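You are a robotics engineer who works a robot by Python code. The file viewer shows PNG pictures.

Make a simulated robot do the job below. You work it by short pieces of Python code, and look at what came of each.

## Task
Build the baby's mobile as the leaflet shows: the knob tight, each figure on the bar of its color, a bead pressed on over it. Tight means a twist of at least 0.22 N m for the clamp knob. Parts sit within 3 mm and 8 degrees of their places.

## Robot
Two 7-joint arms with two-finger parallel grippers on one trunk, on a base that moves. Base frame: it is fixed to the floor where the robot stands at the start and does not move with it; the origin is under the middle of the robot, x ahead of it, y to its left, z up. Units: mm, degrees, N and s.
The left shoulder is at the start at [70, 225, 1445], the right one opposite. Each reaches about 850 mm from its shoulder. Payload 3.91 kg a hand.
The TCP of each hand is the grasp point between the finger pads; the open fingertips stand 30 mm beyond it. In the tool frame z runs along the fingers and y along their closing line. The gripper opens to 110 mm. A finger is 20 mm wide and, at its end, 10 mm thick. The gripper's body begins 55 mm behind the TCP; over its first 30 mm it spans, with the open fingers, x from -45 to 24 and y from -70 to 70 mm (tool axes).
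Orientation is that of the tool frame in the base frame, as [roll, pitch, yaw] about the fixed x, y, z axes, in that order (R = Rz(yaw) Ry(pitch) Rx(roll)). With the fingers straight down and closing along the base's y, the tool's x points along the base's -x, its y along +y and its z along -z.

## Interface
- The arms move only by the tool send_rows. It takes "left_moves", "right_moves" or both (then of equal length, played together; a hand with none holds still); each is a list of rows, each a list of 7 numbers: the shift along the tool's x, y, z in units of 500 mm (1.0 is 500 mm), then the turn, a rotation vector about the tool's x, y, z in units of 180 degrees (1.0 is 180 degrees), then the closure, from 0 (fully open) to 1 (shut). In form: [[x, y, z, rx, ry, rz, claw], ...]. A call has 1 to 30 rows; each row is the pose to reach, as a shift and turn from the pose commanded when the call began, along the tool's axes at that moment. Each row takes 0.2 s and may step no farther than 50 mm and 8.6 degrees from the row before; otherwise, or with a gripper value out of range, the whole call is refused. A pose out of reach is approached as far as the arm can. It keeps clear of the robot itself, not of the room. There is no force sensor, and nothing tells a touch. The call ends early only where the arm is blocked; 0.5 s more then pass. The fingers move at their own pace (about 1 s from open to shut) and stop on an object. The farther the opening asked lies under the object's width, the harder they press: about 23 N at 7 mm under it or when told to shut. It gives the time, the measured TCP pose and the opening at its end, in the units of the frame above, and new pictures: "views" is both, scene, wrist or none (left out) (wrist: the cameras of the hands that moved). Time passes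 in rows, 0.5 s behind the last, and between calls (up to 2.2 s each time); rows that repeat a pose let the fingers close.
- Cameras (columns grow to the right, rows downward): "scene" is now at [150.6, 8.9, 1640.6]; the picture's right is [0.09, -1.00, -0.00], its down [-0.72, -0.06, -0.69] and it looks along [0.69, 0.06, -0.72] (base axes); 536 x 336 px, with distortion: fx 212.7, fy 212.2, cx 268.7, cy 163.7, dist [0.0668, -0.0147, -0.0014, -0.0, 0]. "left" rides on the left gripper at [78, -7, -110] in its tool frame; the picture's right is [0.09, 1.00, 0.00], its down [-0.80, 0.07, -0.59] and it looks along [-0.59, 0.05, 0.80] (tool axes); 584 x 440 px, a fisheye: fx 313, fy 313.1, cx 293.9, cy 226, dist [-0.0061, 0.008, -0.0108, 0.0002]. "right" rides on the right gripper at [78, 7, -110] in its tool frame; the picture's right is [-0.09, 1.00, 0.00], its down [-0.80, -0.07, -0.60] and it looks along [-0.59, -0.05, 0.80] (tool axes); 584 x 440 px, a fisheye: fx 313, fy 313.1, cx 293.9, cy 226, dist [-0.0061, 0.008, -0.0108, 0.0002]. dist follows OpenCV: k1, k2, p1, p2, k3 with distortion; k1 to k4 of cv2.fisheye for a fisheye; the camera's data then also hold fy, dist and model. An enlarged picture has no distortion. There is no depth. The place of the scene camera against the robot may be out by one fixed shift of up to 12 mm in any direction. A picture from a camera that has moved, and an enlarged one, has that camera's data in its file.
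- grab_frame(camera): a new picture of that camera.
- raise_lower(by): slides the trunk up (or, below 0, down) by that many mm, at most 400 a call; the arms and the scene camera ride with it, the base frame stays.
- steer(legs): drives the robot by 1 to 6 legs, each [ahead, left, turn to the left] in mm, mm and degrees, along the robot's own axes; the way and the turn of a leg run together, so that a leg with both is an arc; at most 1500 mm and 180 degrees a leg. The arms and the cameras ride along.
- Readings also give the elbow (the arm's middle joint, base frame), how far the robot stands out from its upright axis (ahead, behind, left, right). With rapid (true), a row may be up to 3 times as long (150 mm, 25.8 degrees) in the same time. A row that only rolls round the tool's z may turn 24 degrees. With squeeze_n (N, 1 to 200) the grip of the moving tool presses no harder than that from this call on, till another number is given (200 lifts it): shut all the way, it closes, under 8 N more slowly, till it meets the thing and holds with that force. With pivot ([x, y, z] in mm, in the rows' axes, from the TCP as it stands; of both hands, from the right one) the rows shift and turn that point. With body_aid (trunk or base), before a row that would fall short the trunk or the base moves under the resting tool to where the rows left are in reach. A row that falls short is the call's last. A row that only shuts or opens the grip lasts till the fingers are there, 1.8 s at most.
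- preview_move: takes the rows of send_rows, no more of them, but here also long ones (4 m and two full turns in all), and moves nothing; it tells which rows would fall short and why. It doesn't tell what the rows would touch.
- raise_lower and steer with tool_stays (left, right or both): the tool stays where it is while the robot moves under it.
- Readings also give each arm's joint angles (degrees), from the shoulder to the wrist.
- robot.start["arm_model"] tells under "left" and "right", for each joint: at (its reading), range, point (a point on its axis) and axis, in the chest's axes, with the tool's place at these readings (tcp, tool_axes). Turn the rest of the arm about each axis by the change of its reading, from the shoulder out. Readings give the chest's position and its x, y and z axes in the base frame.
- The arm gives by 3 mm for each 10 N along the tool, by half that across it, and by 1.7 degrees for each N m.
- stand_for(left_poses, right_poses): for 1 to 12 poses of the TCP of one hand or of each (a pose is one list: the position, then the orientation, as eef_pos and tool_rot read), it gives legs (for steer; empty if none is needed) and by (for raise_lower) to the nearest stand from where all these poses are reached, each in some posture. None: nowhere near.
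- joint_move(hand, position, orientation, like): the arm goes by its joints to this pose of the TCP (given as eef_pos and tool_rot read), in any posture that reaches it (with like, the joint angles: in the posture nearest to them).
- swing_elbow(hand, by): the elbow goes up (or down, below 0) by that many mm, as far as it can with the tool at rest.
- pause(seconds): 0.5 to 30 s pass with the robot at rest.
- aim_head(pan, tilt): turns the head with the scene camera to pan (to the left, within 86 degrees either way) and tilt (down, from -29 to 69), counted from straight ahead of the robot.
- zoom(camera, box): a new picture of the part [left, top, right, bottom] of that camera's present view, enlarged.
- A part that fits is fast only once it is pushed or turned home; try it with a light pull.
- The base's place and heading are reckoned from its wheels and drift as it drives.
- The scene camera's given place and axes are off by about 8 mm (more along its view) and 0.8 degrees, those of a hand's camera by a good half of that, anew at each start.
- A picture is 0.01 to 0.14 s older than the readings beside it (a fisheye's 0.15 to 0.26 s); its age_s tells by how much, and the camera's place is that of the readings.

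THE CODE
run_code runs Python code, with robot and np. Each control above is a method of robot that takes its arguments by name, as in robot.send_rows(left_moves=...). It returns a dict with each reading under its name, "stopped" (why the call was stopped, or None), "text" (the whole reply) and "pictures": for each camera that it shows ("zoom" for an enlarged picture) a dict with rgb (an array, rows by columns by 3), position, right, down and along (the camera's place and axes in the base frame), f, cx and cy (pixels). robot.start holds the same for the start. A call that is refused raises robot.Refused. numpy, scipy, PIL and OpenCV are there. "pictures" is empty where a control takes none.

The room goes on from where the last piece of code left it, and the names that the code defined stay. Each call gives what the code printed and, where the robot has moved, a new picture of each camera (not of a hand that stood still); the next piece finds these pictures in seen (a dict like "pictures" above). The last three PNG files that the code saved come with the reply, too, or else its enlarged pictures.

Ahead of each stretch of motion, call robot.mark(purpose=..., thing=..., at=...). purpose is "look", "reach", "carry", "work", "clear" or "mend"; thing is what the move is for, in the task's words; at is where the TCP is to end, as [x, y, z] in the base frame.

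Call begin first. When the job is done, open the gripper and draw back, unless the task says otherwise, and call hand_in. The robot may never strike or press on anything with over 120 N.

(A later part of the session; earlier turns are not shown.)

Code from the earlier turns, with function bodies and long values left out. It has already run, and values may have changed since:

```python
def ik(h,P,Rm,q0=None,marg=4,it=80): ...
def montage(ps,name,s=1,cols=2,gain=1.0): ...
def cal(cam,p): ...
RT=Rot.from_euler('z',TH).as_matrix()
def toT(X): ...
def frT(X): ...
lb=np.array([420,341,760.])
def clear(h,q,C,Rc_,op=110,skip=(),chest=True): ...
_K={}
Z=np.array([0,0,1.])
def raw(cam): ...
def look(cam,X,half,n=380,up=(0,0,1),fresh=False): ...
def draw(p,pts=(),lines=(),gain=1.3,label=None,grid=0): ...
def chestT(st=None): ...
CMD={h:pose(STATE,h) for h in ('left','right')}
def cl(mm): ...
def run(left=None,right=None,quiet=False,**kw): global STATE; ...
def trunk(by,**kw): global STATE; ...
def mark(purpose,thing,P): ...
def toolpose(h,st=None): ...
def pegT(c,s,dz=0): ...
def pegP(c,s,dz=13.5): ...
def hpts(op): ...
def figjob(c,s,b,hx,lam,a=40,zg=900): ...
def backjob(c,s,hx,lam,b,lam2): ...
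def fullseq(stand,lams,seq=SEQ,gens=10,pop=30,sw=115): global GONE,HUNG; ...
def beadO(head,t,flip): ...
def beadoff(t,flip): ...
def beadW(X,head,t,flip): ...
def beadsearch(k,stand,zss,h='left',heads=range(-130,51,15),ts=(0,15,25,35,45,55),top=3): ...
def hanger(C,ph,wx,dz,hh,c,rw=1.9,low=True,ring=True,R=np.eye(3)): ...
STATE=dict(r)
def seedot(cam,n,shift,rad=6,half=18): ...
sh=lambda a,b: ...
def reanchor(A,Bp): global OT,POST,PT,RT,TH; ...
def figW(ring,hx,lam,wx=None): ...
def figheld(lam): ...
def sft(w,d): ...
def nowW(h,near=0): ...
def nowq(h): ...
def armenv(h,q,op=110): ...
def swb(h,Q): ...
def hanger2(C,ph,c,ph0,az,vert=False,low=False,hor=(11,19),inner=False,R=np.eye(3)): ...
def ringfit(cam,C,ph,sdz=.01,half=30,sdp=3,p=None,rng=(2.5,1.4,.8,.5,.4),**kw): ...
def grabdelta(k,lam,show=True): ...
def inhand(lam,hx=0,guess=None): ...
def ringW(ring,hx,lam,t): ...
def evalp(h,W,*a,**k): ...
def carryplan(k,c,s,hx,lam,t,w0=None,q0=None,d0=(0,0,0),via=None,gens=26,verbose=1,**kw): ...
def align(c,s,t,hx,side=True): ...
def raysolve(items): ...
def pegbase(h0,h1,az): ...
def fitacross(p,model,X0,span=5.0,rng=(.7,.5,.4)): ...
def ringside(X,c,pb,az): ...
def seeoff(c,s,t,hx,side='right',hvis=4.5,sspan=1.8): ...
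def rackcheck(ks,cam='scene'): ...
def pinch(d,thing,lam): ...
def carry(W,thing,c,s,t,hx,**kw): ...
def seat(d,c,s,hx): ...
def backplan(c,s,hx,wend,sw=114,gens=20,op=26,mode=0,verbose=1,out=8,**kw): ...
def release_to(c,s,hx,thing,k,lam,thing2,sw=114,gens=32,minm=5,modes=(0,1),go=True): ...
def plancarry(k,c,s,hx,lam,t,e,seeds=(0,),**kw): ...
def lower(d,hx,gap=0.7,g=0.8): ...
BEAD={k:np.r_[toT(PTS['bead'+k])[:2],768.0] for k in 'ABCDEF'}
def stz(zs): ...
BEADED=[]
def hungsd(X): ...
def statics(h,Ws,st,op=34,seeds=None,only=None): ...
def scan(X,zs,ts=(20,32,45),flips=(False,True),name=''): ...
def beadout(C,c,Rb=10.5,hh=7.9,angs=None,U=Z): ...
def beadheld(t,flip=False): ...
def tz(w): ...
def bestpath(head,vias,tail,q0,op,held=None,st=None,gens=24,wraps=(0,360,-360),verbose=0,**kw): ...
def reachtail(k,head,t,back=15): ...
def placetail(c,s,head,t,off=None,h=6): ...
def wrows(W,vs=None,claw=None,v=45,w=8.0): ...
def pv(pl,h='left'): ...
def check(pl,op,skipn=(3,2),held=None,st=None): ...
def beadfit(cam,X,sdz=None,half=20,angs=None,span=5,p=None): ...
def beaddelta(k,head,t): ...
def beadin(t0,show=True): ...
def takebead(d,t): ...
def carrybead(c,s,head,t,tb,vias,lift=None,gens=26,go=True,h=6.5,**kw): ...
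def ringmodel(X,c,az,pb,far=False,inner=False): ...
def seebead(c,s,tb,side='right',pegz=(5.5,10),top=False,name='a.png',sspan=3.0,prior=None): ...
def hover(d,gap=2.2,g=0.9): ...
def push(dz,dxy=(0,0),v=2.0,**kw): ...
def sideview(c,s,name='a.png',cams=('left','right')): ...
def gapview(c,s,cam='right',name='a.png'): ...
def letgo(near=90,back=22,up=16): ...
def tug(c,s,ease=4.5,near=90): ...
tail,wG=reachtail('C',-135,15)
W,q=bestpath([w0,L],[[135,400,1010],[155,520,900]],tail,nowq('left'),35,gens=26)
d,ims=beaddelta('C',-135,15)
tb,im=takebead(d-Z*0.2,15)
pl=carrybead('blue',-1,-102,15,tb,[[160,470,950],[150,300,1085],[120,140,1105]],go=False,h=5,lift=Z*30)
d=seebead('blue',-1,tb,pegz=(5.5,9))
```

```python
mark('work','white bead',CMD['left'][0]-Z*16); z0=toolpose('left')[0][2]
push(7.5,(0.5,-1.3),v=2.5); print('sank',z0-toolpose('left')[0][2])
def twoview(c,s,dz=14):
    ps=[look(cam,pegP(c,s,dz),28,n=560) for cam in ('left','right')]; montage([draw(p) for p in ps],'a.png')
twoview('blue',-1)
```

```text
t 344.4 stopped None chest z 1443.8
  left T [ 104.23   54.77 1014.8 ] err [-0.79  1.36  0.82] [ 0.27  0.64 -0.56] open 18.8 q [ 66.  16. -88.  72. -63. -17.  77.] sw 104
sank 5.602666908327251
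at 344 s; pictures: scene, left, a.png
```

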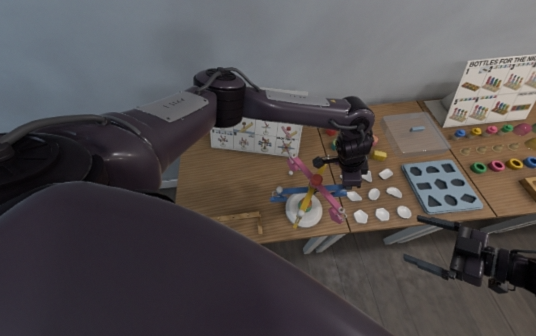

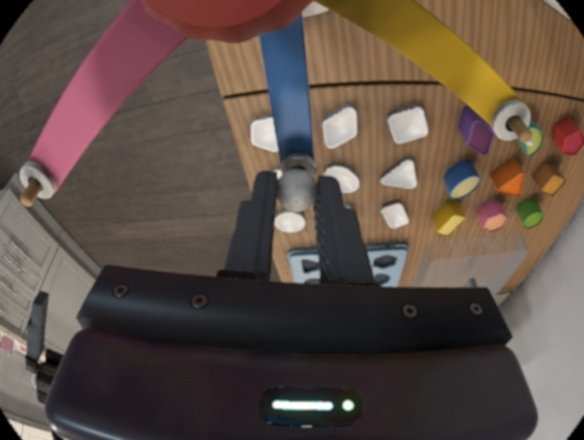

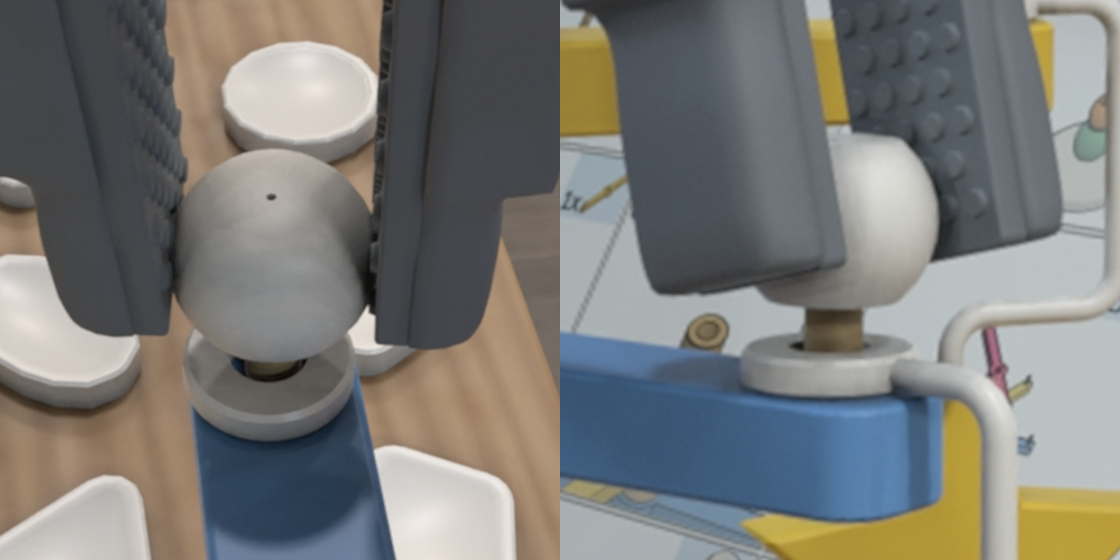

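```python
z0=toolpose('left')[0][2]
push(9.0,v=2.5); print('sank',z0-toolpose('left')[0][2]); twoview('blue',-1)
```

```text
t 345.9 stopped None chest z 1444.5
  left T [ 102.4    54.11 1007.3 ] err [-1.89 -0.24  2.32] [ 0.22  0.51 -0.53] open 18.8 q [ 66.  15. -88.  71. -62. -17.  76.] sw 104
sank 6.600593349817245
at 346 s; pictures: scene, left, a.png
```

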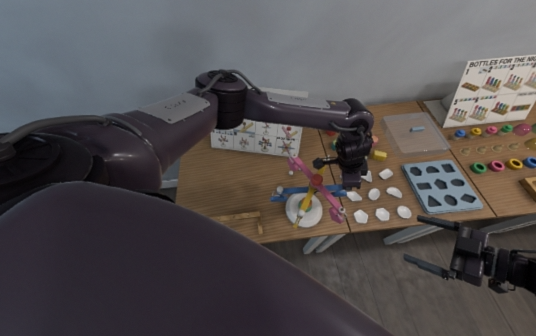

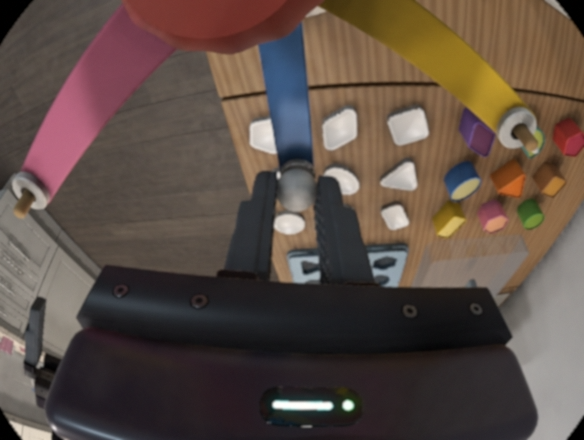

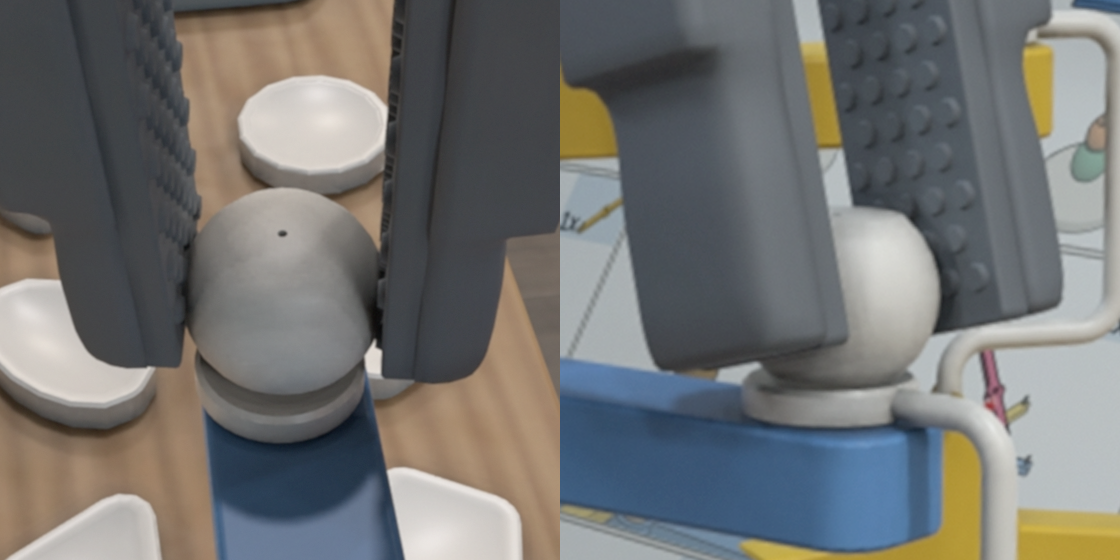

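```python
tug('blue',-1,ease=4.2)
```

```text
t 346.7 stopped None chest z 1443.6
  left T [ 104.02   54.31 1007.7 ] err [-0.69  0.86 -1.48] [ 0.22  0.51 -0.53] open 18.8 q [ 66.  16. -88.  72. -63. -17.  76.] sw 104
t 347.9 stopped None chest z 1443.7
  left T [ 104.18   53.33 1013.5 ] err [ 0.01  0.16 -0.18] [ 0.23  0.73 -0.48] open 20.2 q [ 66.  16. -88.  72. -64. -17.  76.] sw 104
at 348 s; pictures: scene, left, a.png
```

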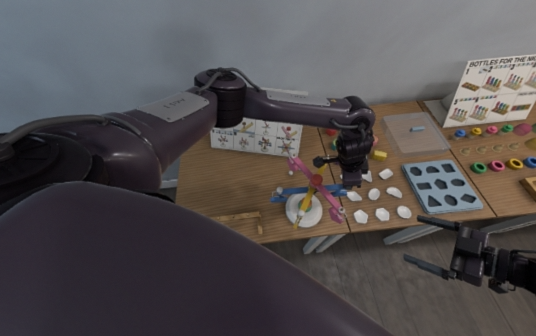

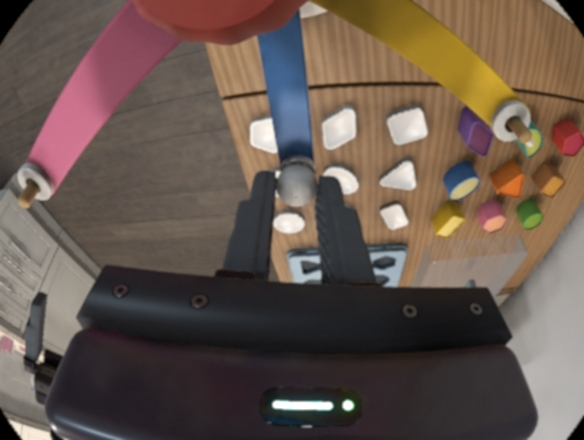

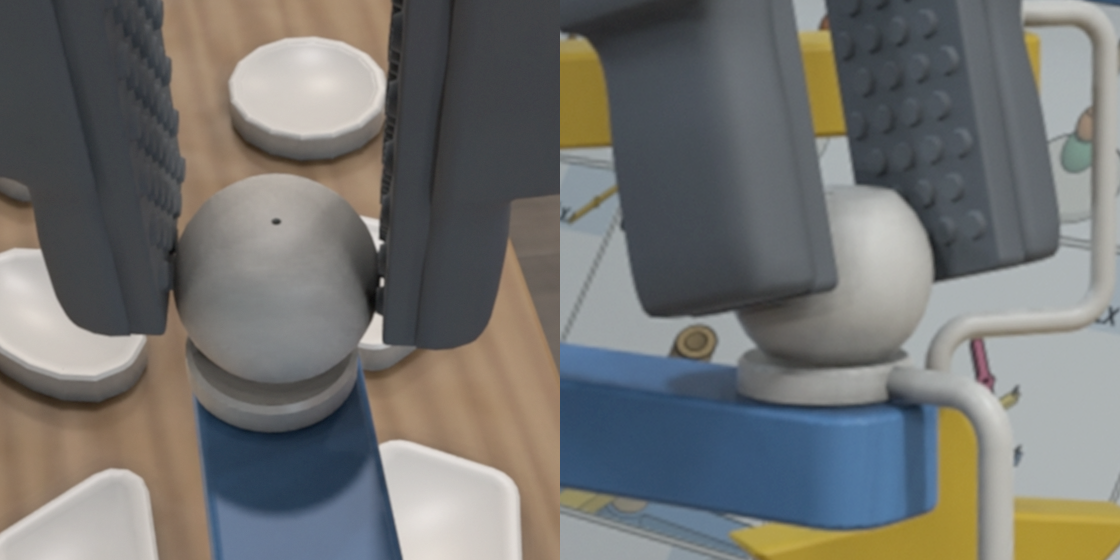

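```python
BEADED.append(('blue',-1))
ZS=1222; by=ZS-STATE['chest position'][2]; print(by)
def descent(w,q,op=35):
    C,Rc_=chestT(); o=[]
    for dz in np.linspace(0,by,12): o.append(clear('left',q,C+Z*dz,Rc_,op,())[0])
    return min(o)
for head,t in ((-110,30),(-120,30),(-130,26),(-110,26)):
    tail,wG=reachtail('D',head,t)
    for off in ((0,0),(15,0),(30,0),(45,0),(30,-15)):
        w=sft(tail[0],np.r_[off,0]); sc,q,mg,dm,who=statics('left',[w],stz(ZS))[0]
        print(head,t,off,round(mg),round(dm),who,np.round(q),descent(w,q))
```

```text
-221.70000000000005
-110 30 (0, 0) 29 29 hung [ 65.  51. -82.  78. -55.   9.  44.] (10, 'hung', 'hand')
-110 30 (15, 0) 29 39 hung [ 66.  49. -82.  74. -55.  11.  42.] (23, 'hung', 'hand')
-110 30 (30, 0) 33 44 leaf [  85.   47. -114.   74.  -39.   23.   54.] (37, 'hung', 'hand')
-110 30 (45, 0) 27 31 leaf [ 68.  46. -83.  65. -57.  15.  37.] (30, 'leaf', 'hand')
-110 30 (30, -15) 27 41 leaf [ 68.  45. -83.  67. -57.  13.  40.] (31, 'hung', 'hand')
-120 30 (0, 0) 34 38 hung [  85.   46. -113.   75.  -42.   26.   46.] (22, 'hung', 'hand')
-120 30 (15, 0) 33 48 hung [  85.   45. -114.   71.  -42.   28.   44.] (35, 'hung', 'hand')
-120 30 (30, 0) 24 35 leaf [  89.   42. -123.   68.  -35.   34.   49.] (34, 'leaf', 'hand')
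-120 30 (45, 0) 21 22 leaf [ 71.  41. -85.  54. -63.  21.  24.] (21, 'leaf', 'hand')
-120 30 (30, -15) 21 31 leaf [ 70.  40. -84.  57. -63.  18.  27.] (30, 'leaf', 'hand')
-130 26 (0, 0) 33 40 hung [  86.   40. -114.   68.  -49.   29.   35.] (26, 'hung', 'hand')
-130 26 (15, 0) 32 45 leaf [  86.   39. -115.   64.  -49.   31.   34.] (40, 'hung', 'hand')
-130 26 (30, 0) 22 32 leaf [  90.   36. -125.   61.  -42.   38.   38.] (30, 'leaf', 'hand')
-130 26 (45, 0) 13 19 leaf [ 74.  33. -88.  43. -71.  21.  10.] (17, 'leaf', 'hand')
-130 26 (30, -15) 22 28 leaf [  89.   33. -125.   59.  -42.   39.   39.] (27, 'leaf', 'hand')
-110 26 (0, 0) 25 22 hung [ 67.  49. -82.  77. -59.   6.  45.] (4, 'hung', 'hand')
-110 26 (15, 0) 25 34 hung [ 67.  47. -82.  73. -59.   7.  43.] (18, 'hung', 'hand')
-110 26 (30, 0) 33 44 hung [  86.   45. -114.   73.  -42.   21.   55.] (31, 'hung', 'hand')
-110 26 (45, 0) 23 33 leaf [ 70.  44. -83.  64. -61.  11.  38.] (32, 'leaf', 'hand')
-110 26 (30, -15) 33 40 hung [  86.   42. -114.   71.  -42.   22.   56.] (28, 'hung', 'hand')
at 348 s; pictures: none, as the robot has not moved
```

```python
C,Rc_=chestT(); q=nowq('right'); P,R=CMD['right']; rg=_K['right'][7]
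for dz in np.linspace(0,by,8):
    q,e=ik('right',(toT(P)-(C+Z*dz))@Rc_,Rc_.T@RT.T@R,q,marg=2,it=25); print(round(dz),np.round(q),round(e,1),round(np.min(np.minimum(q-rg[:,0],rg[:,1]-q))),clear('right',q,C+Z*dz,Rc_,110,('rhand',))[:2])
HD,TD=-122,28
tail,wG=reachtail('D',HD,TD,back=28); w1=sft(tail[1],[13,0,0]); wTop=sft(w1,-Z*by); print(w1,wTop)
w0=nowW('left',90); L=sft(w0,-tz(w0)*22+Z*16)
W,q=bestpath([w0,L],[[200,90,1085]],[sft(wTop,[-12,-25,22]),wTop],nowq('left'),35,gens=24); print(np.round(W)); print(descent(w1,q))
```

```text
0 [  81.   65. -124.   90.  -18.   44.   38.] 0.0 23 [(152, 'hung', 'hand'), (166, 'pink', 'hand')]
-32 [  86.   68. -124.   94.  -22.   44.   38.] 0.0 23 [(152, 'hung', 'hand'), (166, 'pink', 'hand')]
-63 [  91.   71. -124.   98.  -27.   44.   39.] 0.0 23 [(152, 'hung', 'hand'), (166, 'pink', 'hand')]
-95 [  96.   74. -123.  101.  -32.   44.   39.] 0.0 24 [(152, 'hung', 'hand'), (166, 'pink', 'hand')]
-127 [ 100.   77. -121.  104.  -37.   44.   41.] 0.0 26 [(152, 'hung', 'hand'), (166, 'pink', 'hand')]
-158 [ 104.   78. -120.  106.  -41.   45.   42.] 0.0 27 [(152, 'hung', 'hand'), (166, 'pink', 'hand')]
-190 [ 108.   80. -117.  107.  -46.   46.   44.] 0.0 30 [(152, 'hung', 'hand'), (166, 'pink', 'hand')]
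-222 [ 112.   81. -115.  108.  -50.   47.   45.] 0.0 32 [(152, 'hung', 'hand'), (166, 'pink', 'hand')]
[300.05 198.25 818.78 -14.84 -23.75  58.  ] [ 300.05  198.25 1040.48  -14.84  -23.75   58.  ]
  wrap 0  cost 12.3 rows 6 err 0.0 marg 16 chest 198 env 32 yellow@2.0 q [ 70.  42. -88.  64. -60.  17.  29.] sw 98
[[ 104.   53. 1014.   -3.  -15.   78.]
 [ 105.   59. 1051.   -3.  -15.   78.]
 [ 173.  101. 1068.    0.  -23.   67.]
 [ 288.  173. 1062.  -15.  -24.   58.]
 [ 300.  198. 1040.  -15.  -24.   58.]]
(28, 'hung', 'hand')
at 348 s; pictures: none, as the robot has not moved
```

```python
letgo()
pl=wrows(W[1:],{},cl(35),v=40); assert check(pl,35,(1,0)) and pv(pl)
mark('reach','white bead',frT(wG[:3])); run(left=pl)
dd=descent(w1,nowq('left')); print(dd); assert dd[0]>18
ims=[draw(look('right',pegP('blue',-1,11),25,n=480))]
montage(ims,'a.png')
```

```text
t 349.6 stopped None chest z 1443.7
  left T [ 104.34   57.52 1051.6 ] err [-0.02 -1.57  0.67] [ 0.51  0.33 -0.46] open 35.0 q [ 69.  18. -85.  77. -69. -18.  81.] sw 103
rows 8 err 0.2 margin 22 clear (29, 'yellow', 'hand', 2) q [ 70.  42. -88.  64. -60.  17.  29.]
every row is in reach
t 351.7 stopped None chest z 1444.6
  left T [ 300.82  196.2  1042.9 ] err [ 1.82 -1.23  2.42] [ 0.28  0.37 -0.42] open 35.0 q [ 71.  42. -88.  64. -60.  17.  29.] sw 98
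(27, 'hung', 'hand')
at 352 s; pictures: scene, left, a.png
```

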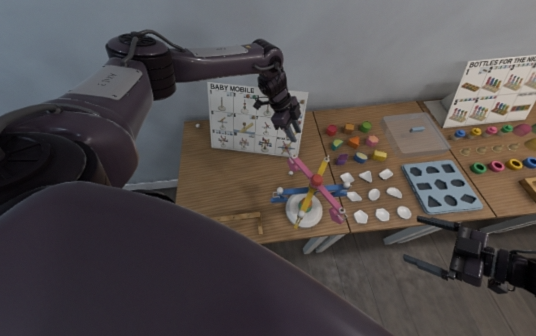

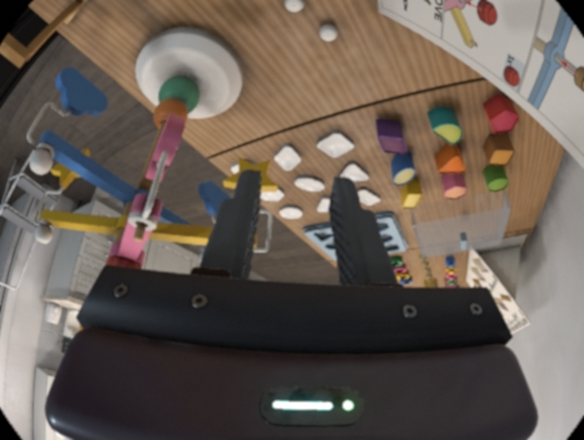

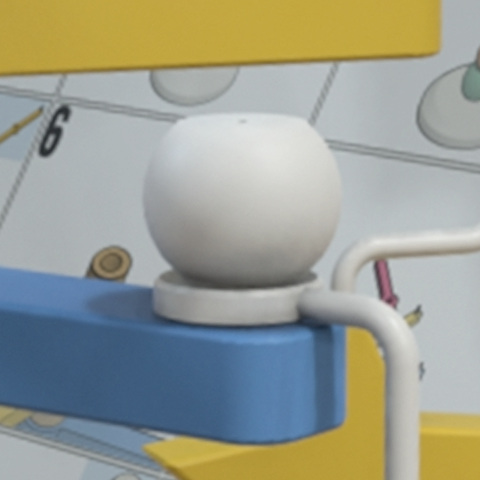

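```python
trunk(by,tool_stays='right')
d,ims=beaddelta('D',HD,TD); montage(ims,'a.png')
```

```text
t 355.5 stopped None chest z 1221.6
  left T [300.39 197.49 822.  ] err [ 0.72 -0.43  3.22] [ 0.27  0.46 -0.46] open 35.0 q [ 71.  42. -89.  64. -60.  17.  29.] sw 98
  right T [ -98.05  -65.67 1045.4 ] err [0.58 0.82 0.4 ] [-0.09  0.07  0.05] open 109.9 q [ 112.   81. -116.  109.  -50.   47.   45.] sw 85
bead by size [278.92 181.51 768.13] by height [278.65 181.11 767.75] known [278.25 184.16 768.  ]
delta [-18.38  -8.37 -29.5 ] in tool [  3.27 -10.49  59.1 ] hand [-15.22 -23.13  57.66]
at 355 s; pictures: scene, left, a.png
```

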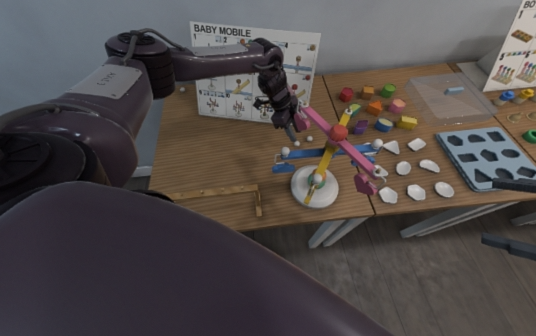

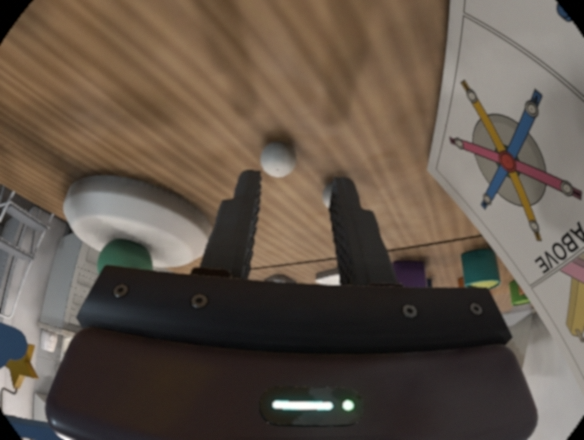

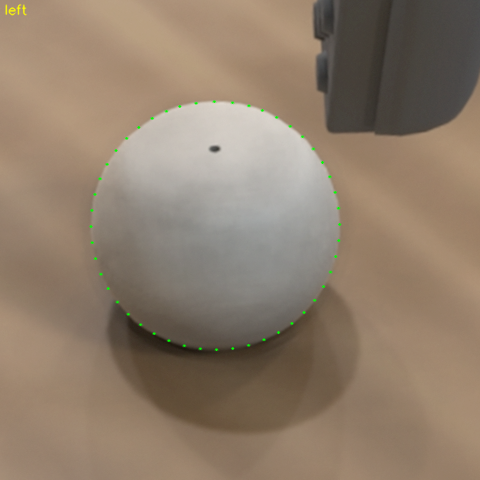

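```python
def takebead2(d,t,near):
    w0=nowW('left',near); wg=sft(w0,d); u=-tz(wg)+Z*0.5; u/=np.linalg.norm(u); mark('reach','white bead',frT(wg[:3]))
    pl=wrows([w0,sft(wg,u*17),sft(wg,u*5),wg],{0:14,1:9,2:4},cl(35)); pl+=[(*pl[-1][:2],1.0)]
    run(left=pl); return beadin(beadoff(t,False))
tb,im=takebead2(d-Z*0.3,TD,58); montage([im],'a.png')
r=statics('left',[beadW(pegT('yellow',1,10),h_,TD,False) for h_ in (-160,-150,-140,-130,-120,-110,-100,-90,-80)],None); print([(round(x[2]),round(x[3]),str(x[4])) for x in r])
print(toT(cal('right',raw('right'))['position']))
```

```text
t 357.7 stopped None chest z 1221.6
  left T [282.68 190.2  790.6 ] err [0.64 0.85 1.62] [ 0.38  0.38 -0.42] open 19.1 q [ 68.  41. -89.  64. -57.  15.  30.] sw 98
bead in tool [ 3.84 -0.08 25.08] T [278.46 182.8  767.4 ] axis lean deg [-0.53 -0.24] dot 92 open 19.1
[(15, 56, 'pink'), (19, 51, 'pink'), (23, 49, 'pink'), (26, 40, 'knob'), (29, 36, 'knob'), (30, 27, 'knob'), (31, 23, 'knob'), (30, 23, 'knob'), (29, 23, 'knob')]
[-194.93 -161.43 1042.66]
at 358 s; pictures: scene, left, a.png
```

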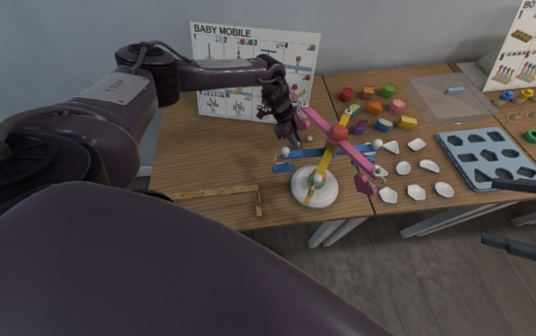

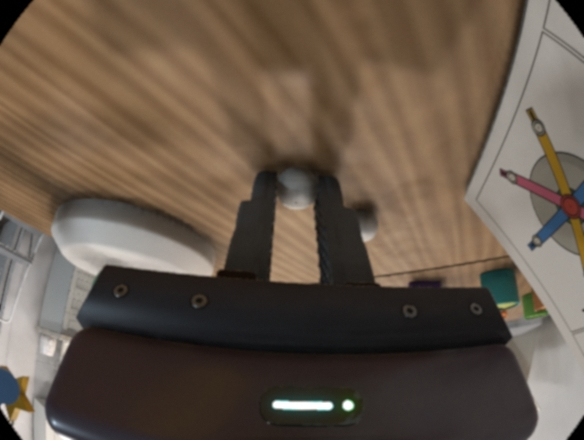

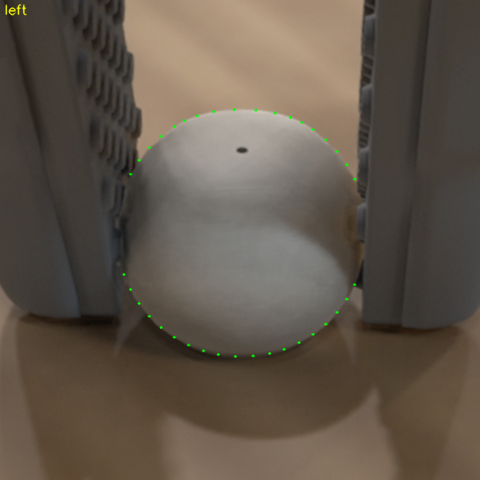

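```python
pl=carrybead('yellow',1,-106,TD,tb,[[305,185,900],[290,160,1040]],go=False,h=5,lift=np.array([8,4,30.]))
```

```text
wrap 0  cost 19.1 rows 8 err 0.0 marg 6 chest 256 env 24 yellow@4.0 q [ 88.  40. -76.  91. -76.   6.  77.] sw 95
[[ 282.  190.  789.  -15.  -24.   58.]
 [ 290.  194.  819.  -15.  -24.   58.]
 [ 307.  194.  906.  -16.  -23.   42.]
 [ 299.  184. 1005.  -10.  -33.   51.]
 [ 200.  113. 1070.   -8.  -27.   74.]
 [ 198.  105. 1048.   -8.  -27.   74.]]
rows 12 err 0.1 margin 7 clear (28, 'yellow', 'hand', 8) q [ 88.  40. -76.  91. -76.   5.  77.]
every row is in reach
held (23, 'yellow', 6)
at 358 s; pictures: scene
```

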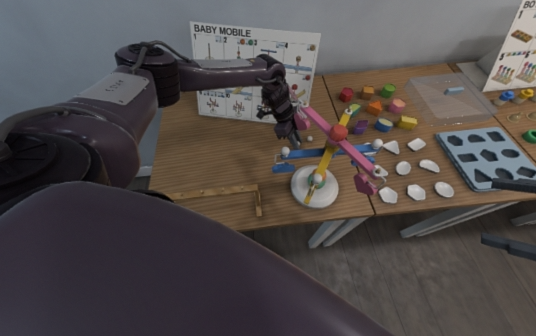

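```python
print(_K['left'][7])
ex=pl+[(pl[-1][0]-Z*8,pl[-1][1],1.0),(pl[-1][0]-Z*18,pl[-1][1],1.0)]; check(ex,21,(2,5)); assert pv(ex)
mark('carry','white bead',pl[-1][0]-Z*14); run(left=pl)
d=seebead('yellow',1,tb,pegz=(5.5,9.5))
```

```text
[[ -66.  170.]
 [ -23.  147.]
 [-147.  147.]
 [   2.  144.]
 [ -84.   84.]
 [-115.  115.]
 [-172.  172.]]
Traceback (most recent call last):
  File "code247", line 3, in <module>
    ex=pl+[(pl[-1][0]-Z*8,pl[-1][1],1.0),(pl[-1][0]-Z*18,pl[-1][1],1.0)]; check(ex,21,(2,5)); assert pv(ex)
                                                                          ~~~~~^^^^^^^^^^^^^
  File "code205", line 29, in check
    if k<len(pl)-skipn[0]-skipn[1]: wc=min(wc,clear('left',q,C,Rc_,op,())[0]+(k+skipn[0],))
                                              ~~~~~^^^^^^^^^^^^^^^^^^^^^^
  File "code16", line 46, in clear
    d=f(X)-rad; k=d.argmin(); out.append((round(d[k]),n,lab[k]))
      ~^^^
  File "code47", line 7, in <lambda>
    ENV['wedge']=lambda X,R=Rz(-15.5):np.maximum(sd_box(X,[420+70,341-19,890],[73,214,130],R),-(X-lb)@ex*np.sign(ex[0]))
                                                                                              ~~~~~~~^~~
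ValueError: setting an array element with a sequence. The requested array has an inhomogeneous shape after 2 dimensions. The detected shape was (14, 3) + inhomogeneous part.
at 358 s; pictures: none, as the robot has not moved
```

```python
import linecache
_lb=np.array([420,341,760.]); _lt=np.array([543,306,1035.]); _ez=(_lt-_lb)/np.linalg.norm(_lt-_lb); _ey=np.array([113.6,409.4,0]); _ey/=np.linalg.norm(_ey); ex=np.cross(_ey,_ez); ex/=np.linalg.norm(ex); print(ex,lb)
pl2=pl+[(pl[-1][0]-Z*8,pl[-1][1],1.0),(pl[-1][0]-Z*18,pl[-1][1],1.0)]; assert check(pl2,21,(2,5)) and pv(pl2)
mark('carry','white bead',pl[-1][0]-Z*14); run(left=pl)
d=seebead('yellow',1,tb,pegz=(5.5,9.5))
```

```text
[ 0.87 -0.24 -0.42] [420. 341. 760.]
rows 14 err 0.1 margin 7 clear (28, 'yellow', 'hand', 8) q [ 86.  40. -77.  92. -74.   4.  76.]
every row is in reach
t 360.6 stopped None chest z 1219.8
  left T [ 198.39  101.91 1048.2 ] err [ 2.29 -2.7   0.35] [ 0.48  0.45 -0.47] open 19.1 q [ 97.  40. -88.  93. -69.  12.  80.] sw 104
  left bead-peg [-0.13 -1.91 25.55] peg seen off [ 1.32 -0.32  0.  ] view 257
  right bead-peg [-0.2  -1.77 25.99] peg seen off [-0.02  0.16  0.72] view 33
bead centre - peg base [-0.07 -1.68 25.97] sd [0.13 0.16 0.15] gap to peg top 4.07 res [-0.01 -0.2  -0.01  0.04]
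at 361 s; pictures: scene, left, a.png
```

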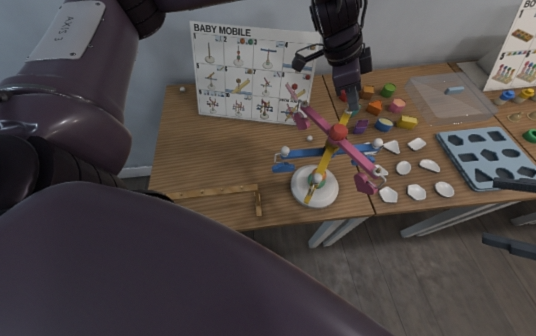

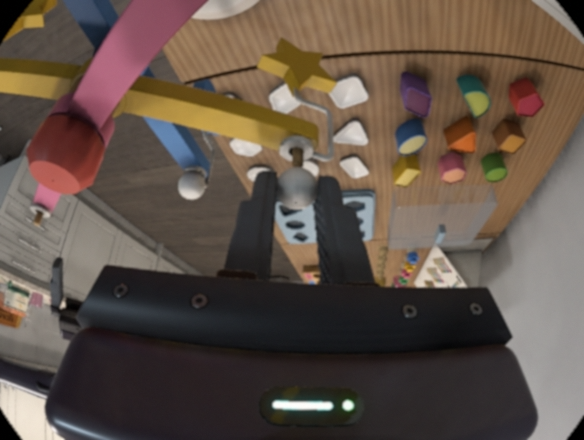

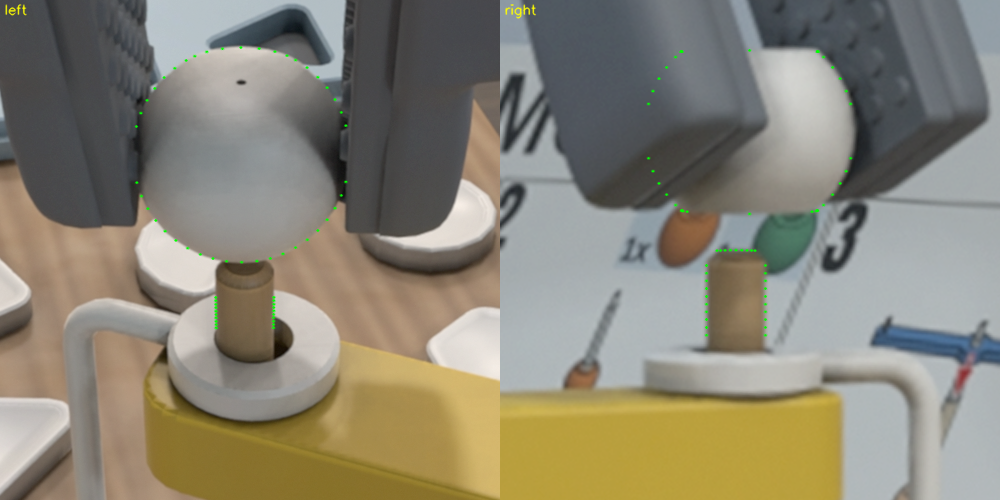

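```python
print(toT(toolpose('left')[0])-toT(CMD['left'][0]))
mark('work','white bead',CMD['left'][0]-Z*18)
push(3.2,(0.1,1.3),v=2.0)
d=seebead('yellow',1,tb,pegz=(5.5,9.5))
```

```text
[ 0.81 -2.97 -0.08]
t 361.5 stopped None chest z 1219.8
  left T [ 198.44  103.36 1046.7 ] err [ 2.16 -2.62  2.05] [ 0.48  0.45 -0.47] open 19.1 q [ 97.  40. -88.  93. -69.  12.  80.] sw 104
  left bead-peg [ 0.77 -0.22 23.92] peg seen off [ 0.49 -0.12  0.  ] view 257
  right bead-peg [ 0.96 -0.45 24.66] peg seen off [-0.16  0.21 -0.13] view 33
bead centre - peg base [ 0.68 -0.62 24.66] sd [0.12 0.16 0.15] gap to peg top 2.76 res [-0.07 -0.84 -0.09  0.13]
at 362 s; pictures: scene, a.png
```

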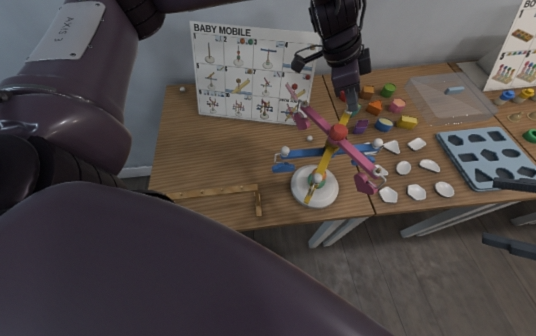

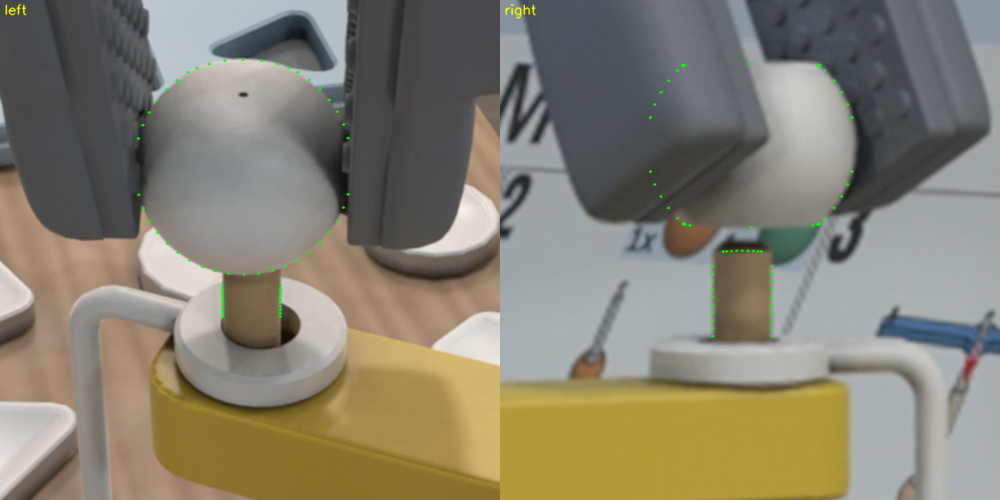

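```python
z0=toolpose('left')[0][2]
push(7.0,(-0.6,0.5),v=2.5); print('sank',z0-toolpose('left')[0][2]); twoview('yellow',1)
```

```text
t 362.7 stopped None chest z 1219.7
  left T [ 198.12  103.09 1038.9 ] err [ 2.84 -3.08  1.25] [ 0.48  0.45 -0.47] open 19.1 q [ 96.  40. -88.  93. -68.  11.  80.] sw 104
sank 7.287633006131728
at 363 s; pictures: scene, left, a.png
```

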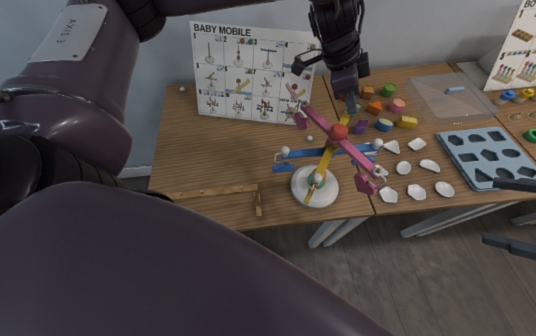

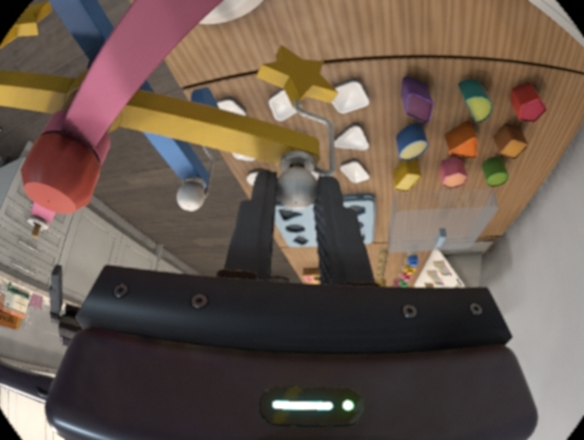

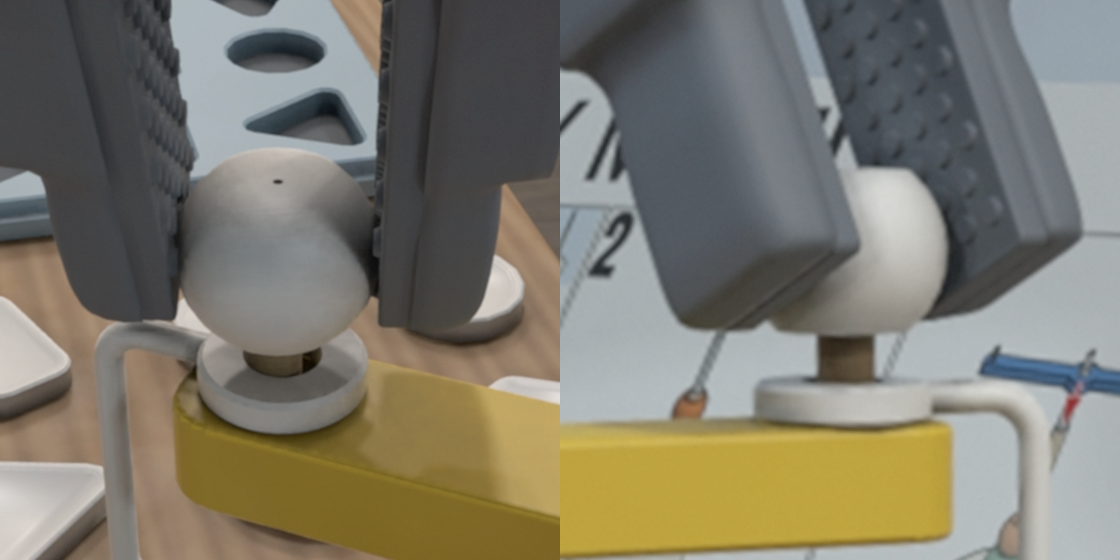

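```python
z0=toolpose('left')[0][2]
push(9.3,v=2.5); print('sank',z0-toolpose('left')[0][2]); twoview('yellow',1)
```

```text
t 363.9 stopped None chest z 1220.1
  left T [ 199.46  104.1  1033.9 ] err [ 3.34 -1.48  5.55] [ 0.04  0.2  -0.62] open 18.9 q [ 95.  41. -88.  93. -68.  10.  80.] sw 104
sank 4.813488428324945
at 364 s; pictures: scene, left, a.png
```

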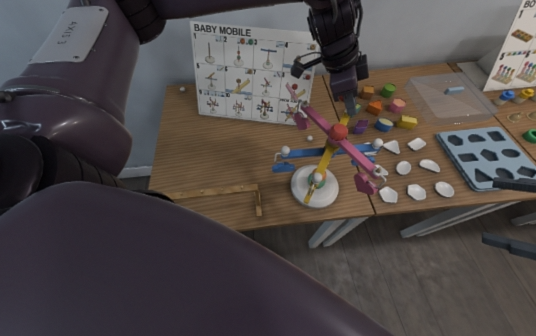

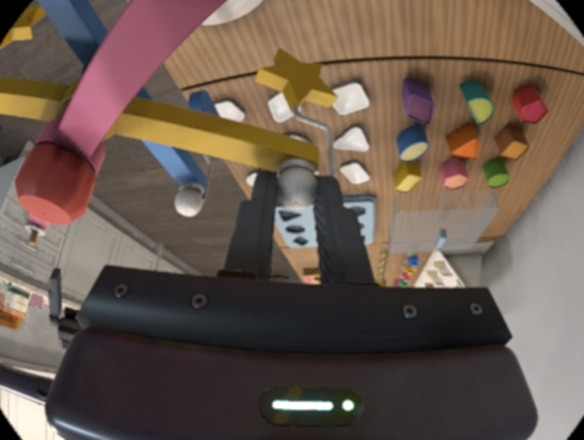

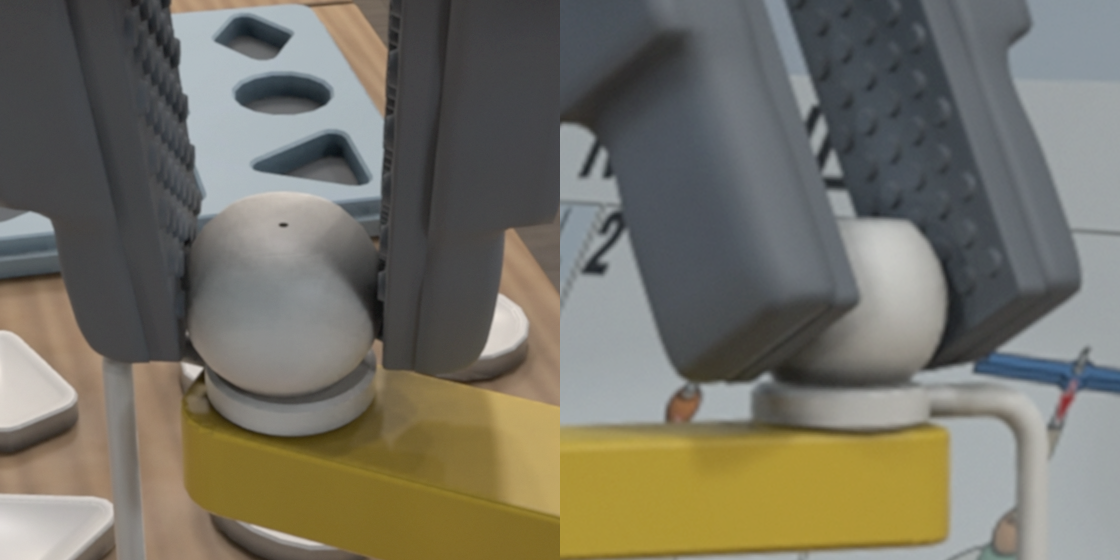

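```python
tug('yellow',1,ease=5.0)
```

```text
t 364.7 stopped None chest z 1220.5
  left T [ 197.87  104.62 1033.9 ] err [ 1.74 -1.98  0.55] [ 0.23  0.55 -0.56] open 18.9 q [ 96.  41. -88.  93. -68.  11.  80.] sw 104
t 365.9 stopped None chest z 1220.6
  left T [ 199.71  106.01 1040.3 ] err [2.44 0.22 2.45] [ 0.42  0.62 -0.56] open 20.1 q [ 96.  41. -88.  93. -69.  11.  80.] sw 103
at 366 s; pictures: scene, left, a.png
```

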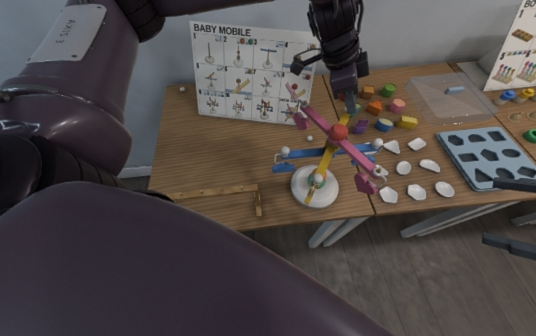

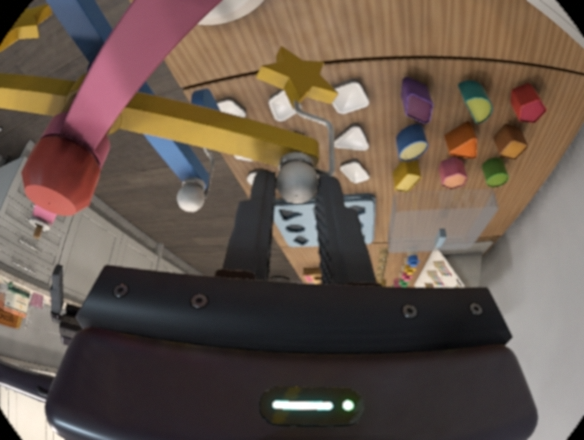

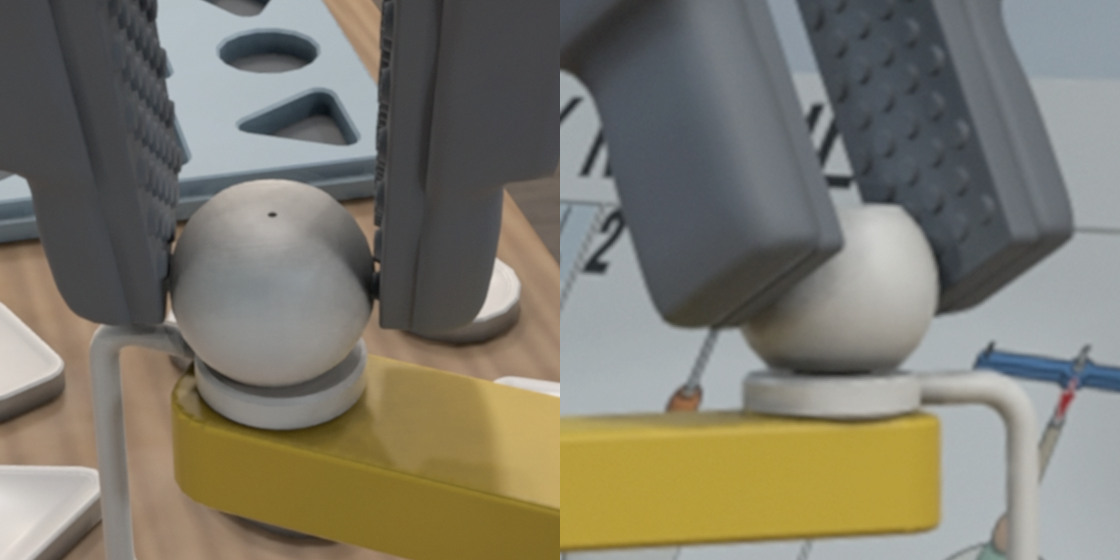

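```python
BEADED.append(('yellow',1))
for t_ in (18,22,26,30):
    r=statics('left',[beadW(BEAD['E'],h_,t_,False) for h_ in (-140,-130,-120,-110,-100)]+[beadW(pegT('pink',-1,z_),h_,t_,False) for h_ in (-115,-105,-95) for z_ in (10,48)],None)
    print(t_,[(round(x[2]),round(x[3]),str(x[4])) for x in r])
```

```text
18 [(20, 16, 'leaf'), (22, 25, 'leaf'), (24, 28, 'leaf'), (22, 32, 'leaf'), (25, 28, 'hung'), (17, 58, 'knob'), (14, 96, 'knob'), (16, 58, 'knob'), (14, 96, 'knob'), (15, 58, 'knob'), (12, 96, 'knob')]
22 [(20, 8, 'leaf'), (16, 22, 'leaf'), (21, 25, 'leaf'), (24, 31, 'leaf'), (28, 28, 'hung'), (21, 56, 'knob'), (18, 94, 'knob'), (20, 56, 'knob'), (17, 94, 'knob'), (18, 56, 'knob'), (16, 94, 'knob')]
26 [(16, 1, 'leaf'), (18, 19, 'leaf'), (23, 23, 'leaf'), (28, 29, 'leaf'), (32, 30, 'hung'), (25, 53, 'knob'), (22, 91, 'knob'), (23, 53, 'knob'), (21, 91, 'knob'), (21, 53, 'knob'), (19, 91, 'knob')]
30 [(17, -6, 'leaf'), (15, 14, 'leaf'), (25, 21, 'leaf'), (31, 27, 'leaf'), (36, 34, 'hung'), (27, 49, 'knob'), (26, 87, 'knob'), (24, 49, 'knob'), (25, 87, 'knob'), (23, 49, 'knob'), (22, 87, 'knob')]
at 366 s; pictures: none, as the robot has not moved
```

```python
HD,TD=-105,28
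tail,wG=reachtail('E',HD,TD)
w0=nowW('left',90); L=sft(w0,-tz(w0)*22+Z*16)
W,q=bestpath([w0,L],[[275,135,1050],[305,150,930]],tail,nowq('left'),35,gens=30); print(np.round(W))
pl=wrows(W[1:],{len(W)-3:14},cl(35),v=40); check(pl,35,(1,2))
```

```text
wrap 0  cost 15.5 rows 8 err 0.0 marg 12 chest 251 env 21 hung@1.25 q [ 73.  38. -96.  65. -47.  12.  54.] sw 103
[[ 198.  107. 1038.   -8.  -27.   74.]
 [ 200.  117. 1073.   -8.  -27.   74.]
 [ 285.  169. 1006.  -18.  -26.   59.]
 [ 310.  157.  924.  -21.  -23.   70.]
 [ 300.  154.  833.   -7.  -27.   75.]
 [ 298.  145.  806.   -7.  -27.   75.]]
rows 11 err 0.3 margin 14 clear (26, 'hung', 'hand', 7) q [ 73.  38. -96.  65. -47.  12.  54.]
at 366 s; pictures: none, as the robot has not moved
```

```python
letgo()
pl=wrows(W[1:],{0:32,len(W)-3:14},cl(35),v=38); assert check(pl,35,(1,2)) and pv(pl)
mark('reach','white bead',frT(wG[:3])); run(left=pl)
d,ims=beaddelta('E',HD,TD); ims.append(draw(look('right',pegP('yellow',1,11),25,n=480))); montage(ims,'a.png')
```

```text
t 367.6 stopped None chest z 1220.6
  left T [ 203.38  113.58 1074.4 ] err [ 4.48 -1.22  1.13] [ 0.42  0.62 -0.56] open 35.2 q [ 99.  42. -86.  93. -73.  14.  80.] sw 102
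rows 12 err 0.3 margin 14 clear (23, 'hung', 'hand', 1) q [ 73.  38. -96.  65. -47.  12.  54.]
every row is in reach
t 371.1 stopped None chest z 1223.0
  left T [296.78 142.74 808.6 ] err [ 0.18 -2.6   2.13] [ 0.1   0.32 -0.37] open 35.2 q [ 73.  38. -96.  66. -47.  12.  53.] sw 103
bead by size [294.98 129.75 768.13] by height [294.95 129.62 768.03] known [294.92 132.95 768.  ]
delta [ -0.38  -5.59 -16.46] in tool [ 7.43  1.36 42.13] hand [ -7.61 -26.76  74.72]
at 371 s; pictures: scene, left, a.png
```

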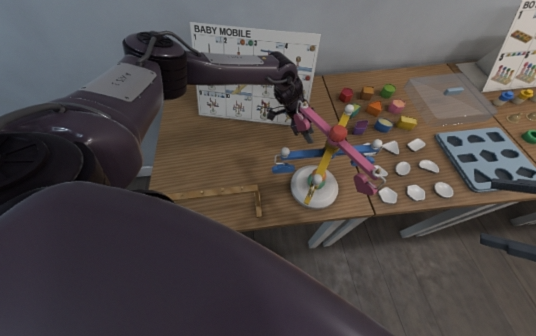

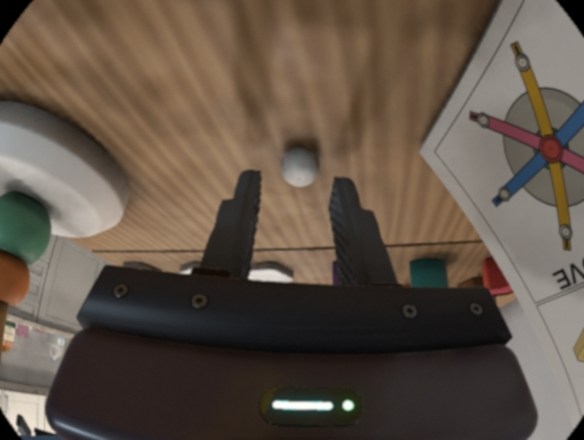

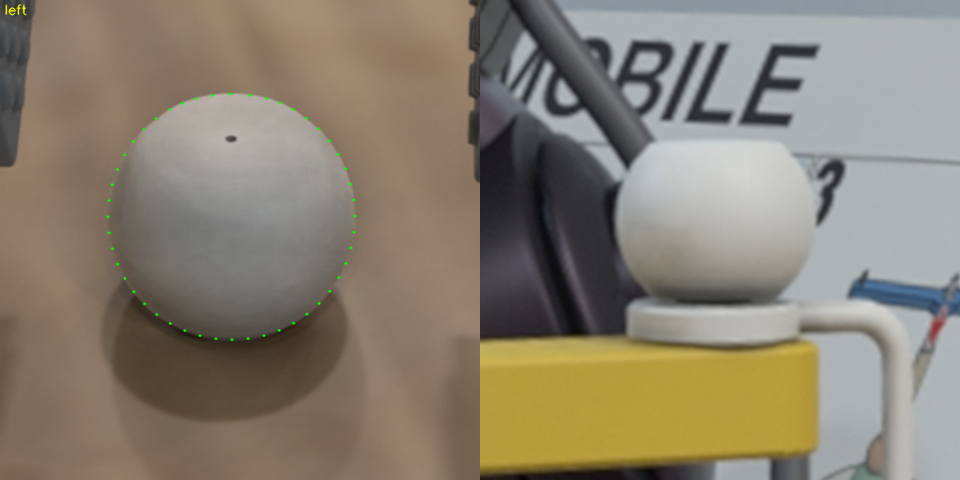

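```python
tb,im=takebead(d-Z*0.2,TD); montage([im],'a.png')
pl=carrybead('pink',-1,-98,TD,tb,[[305,150,920],[270,140,1070],[120,115,1110]],go=False,h=5,lift=np.array([4,6,30.]),gens=30)
```

```text
t 372.8 stopped None chest z 1223.0
  left T [298.44 136.28 791.2 ] err [ 2.35 -2.12  1.39] [ 0.1   0.32 -0.47] open 19.6 q [ 71.  35. -96.  62. -46.  12.  52.] sw 104
bead in tool [ 5.5   0.01 23.84] T [296.04 131.99 767.32] axis lean deg [-0.42 -0.54] dot 94 open 19.6
  wrap 0  cost 25.5 rows 13 err 0.0 marg 9 chest 135 env 24 pink@5.0 q [101.  31. -83. 122. -73.  -1. 125.] sw 122
[[ 298.  139.  790.   -7.  -27.   75.]
 [ 302.  145.  820.   -7.  -27.   75.]
 [ 311.  139.  910.  -17.  -23.   63.]
 [ 277.  138. 1021.   -7.  -21.   46.]
 [ 141.  138. 1133.   -4.  -38.   60.]
 [   9.  125. 1097.   -4.  -28.   82.]
 [   8.  118. 1075.   -4.  -28.   82.]]
rows 17 err 0.2 margin 10 clear (31, 'hung', 'hand', 5) q [101.  31. -83. 122. -73.  -1. 125.]
every row is in reach
held (28, 'pink', 11)
at 373 s; pictures: scene, left, a.png
```

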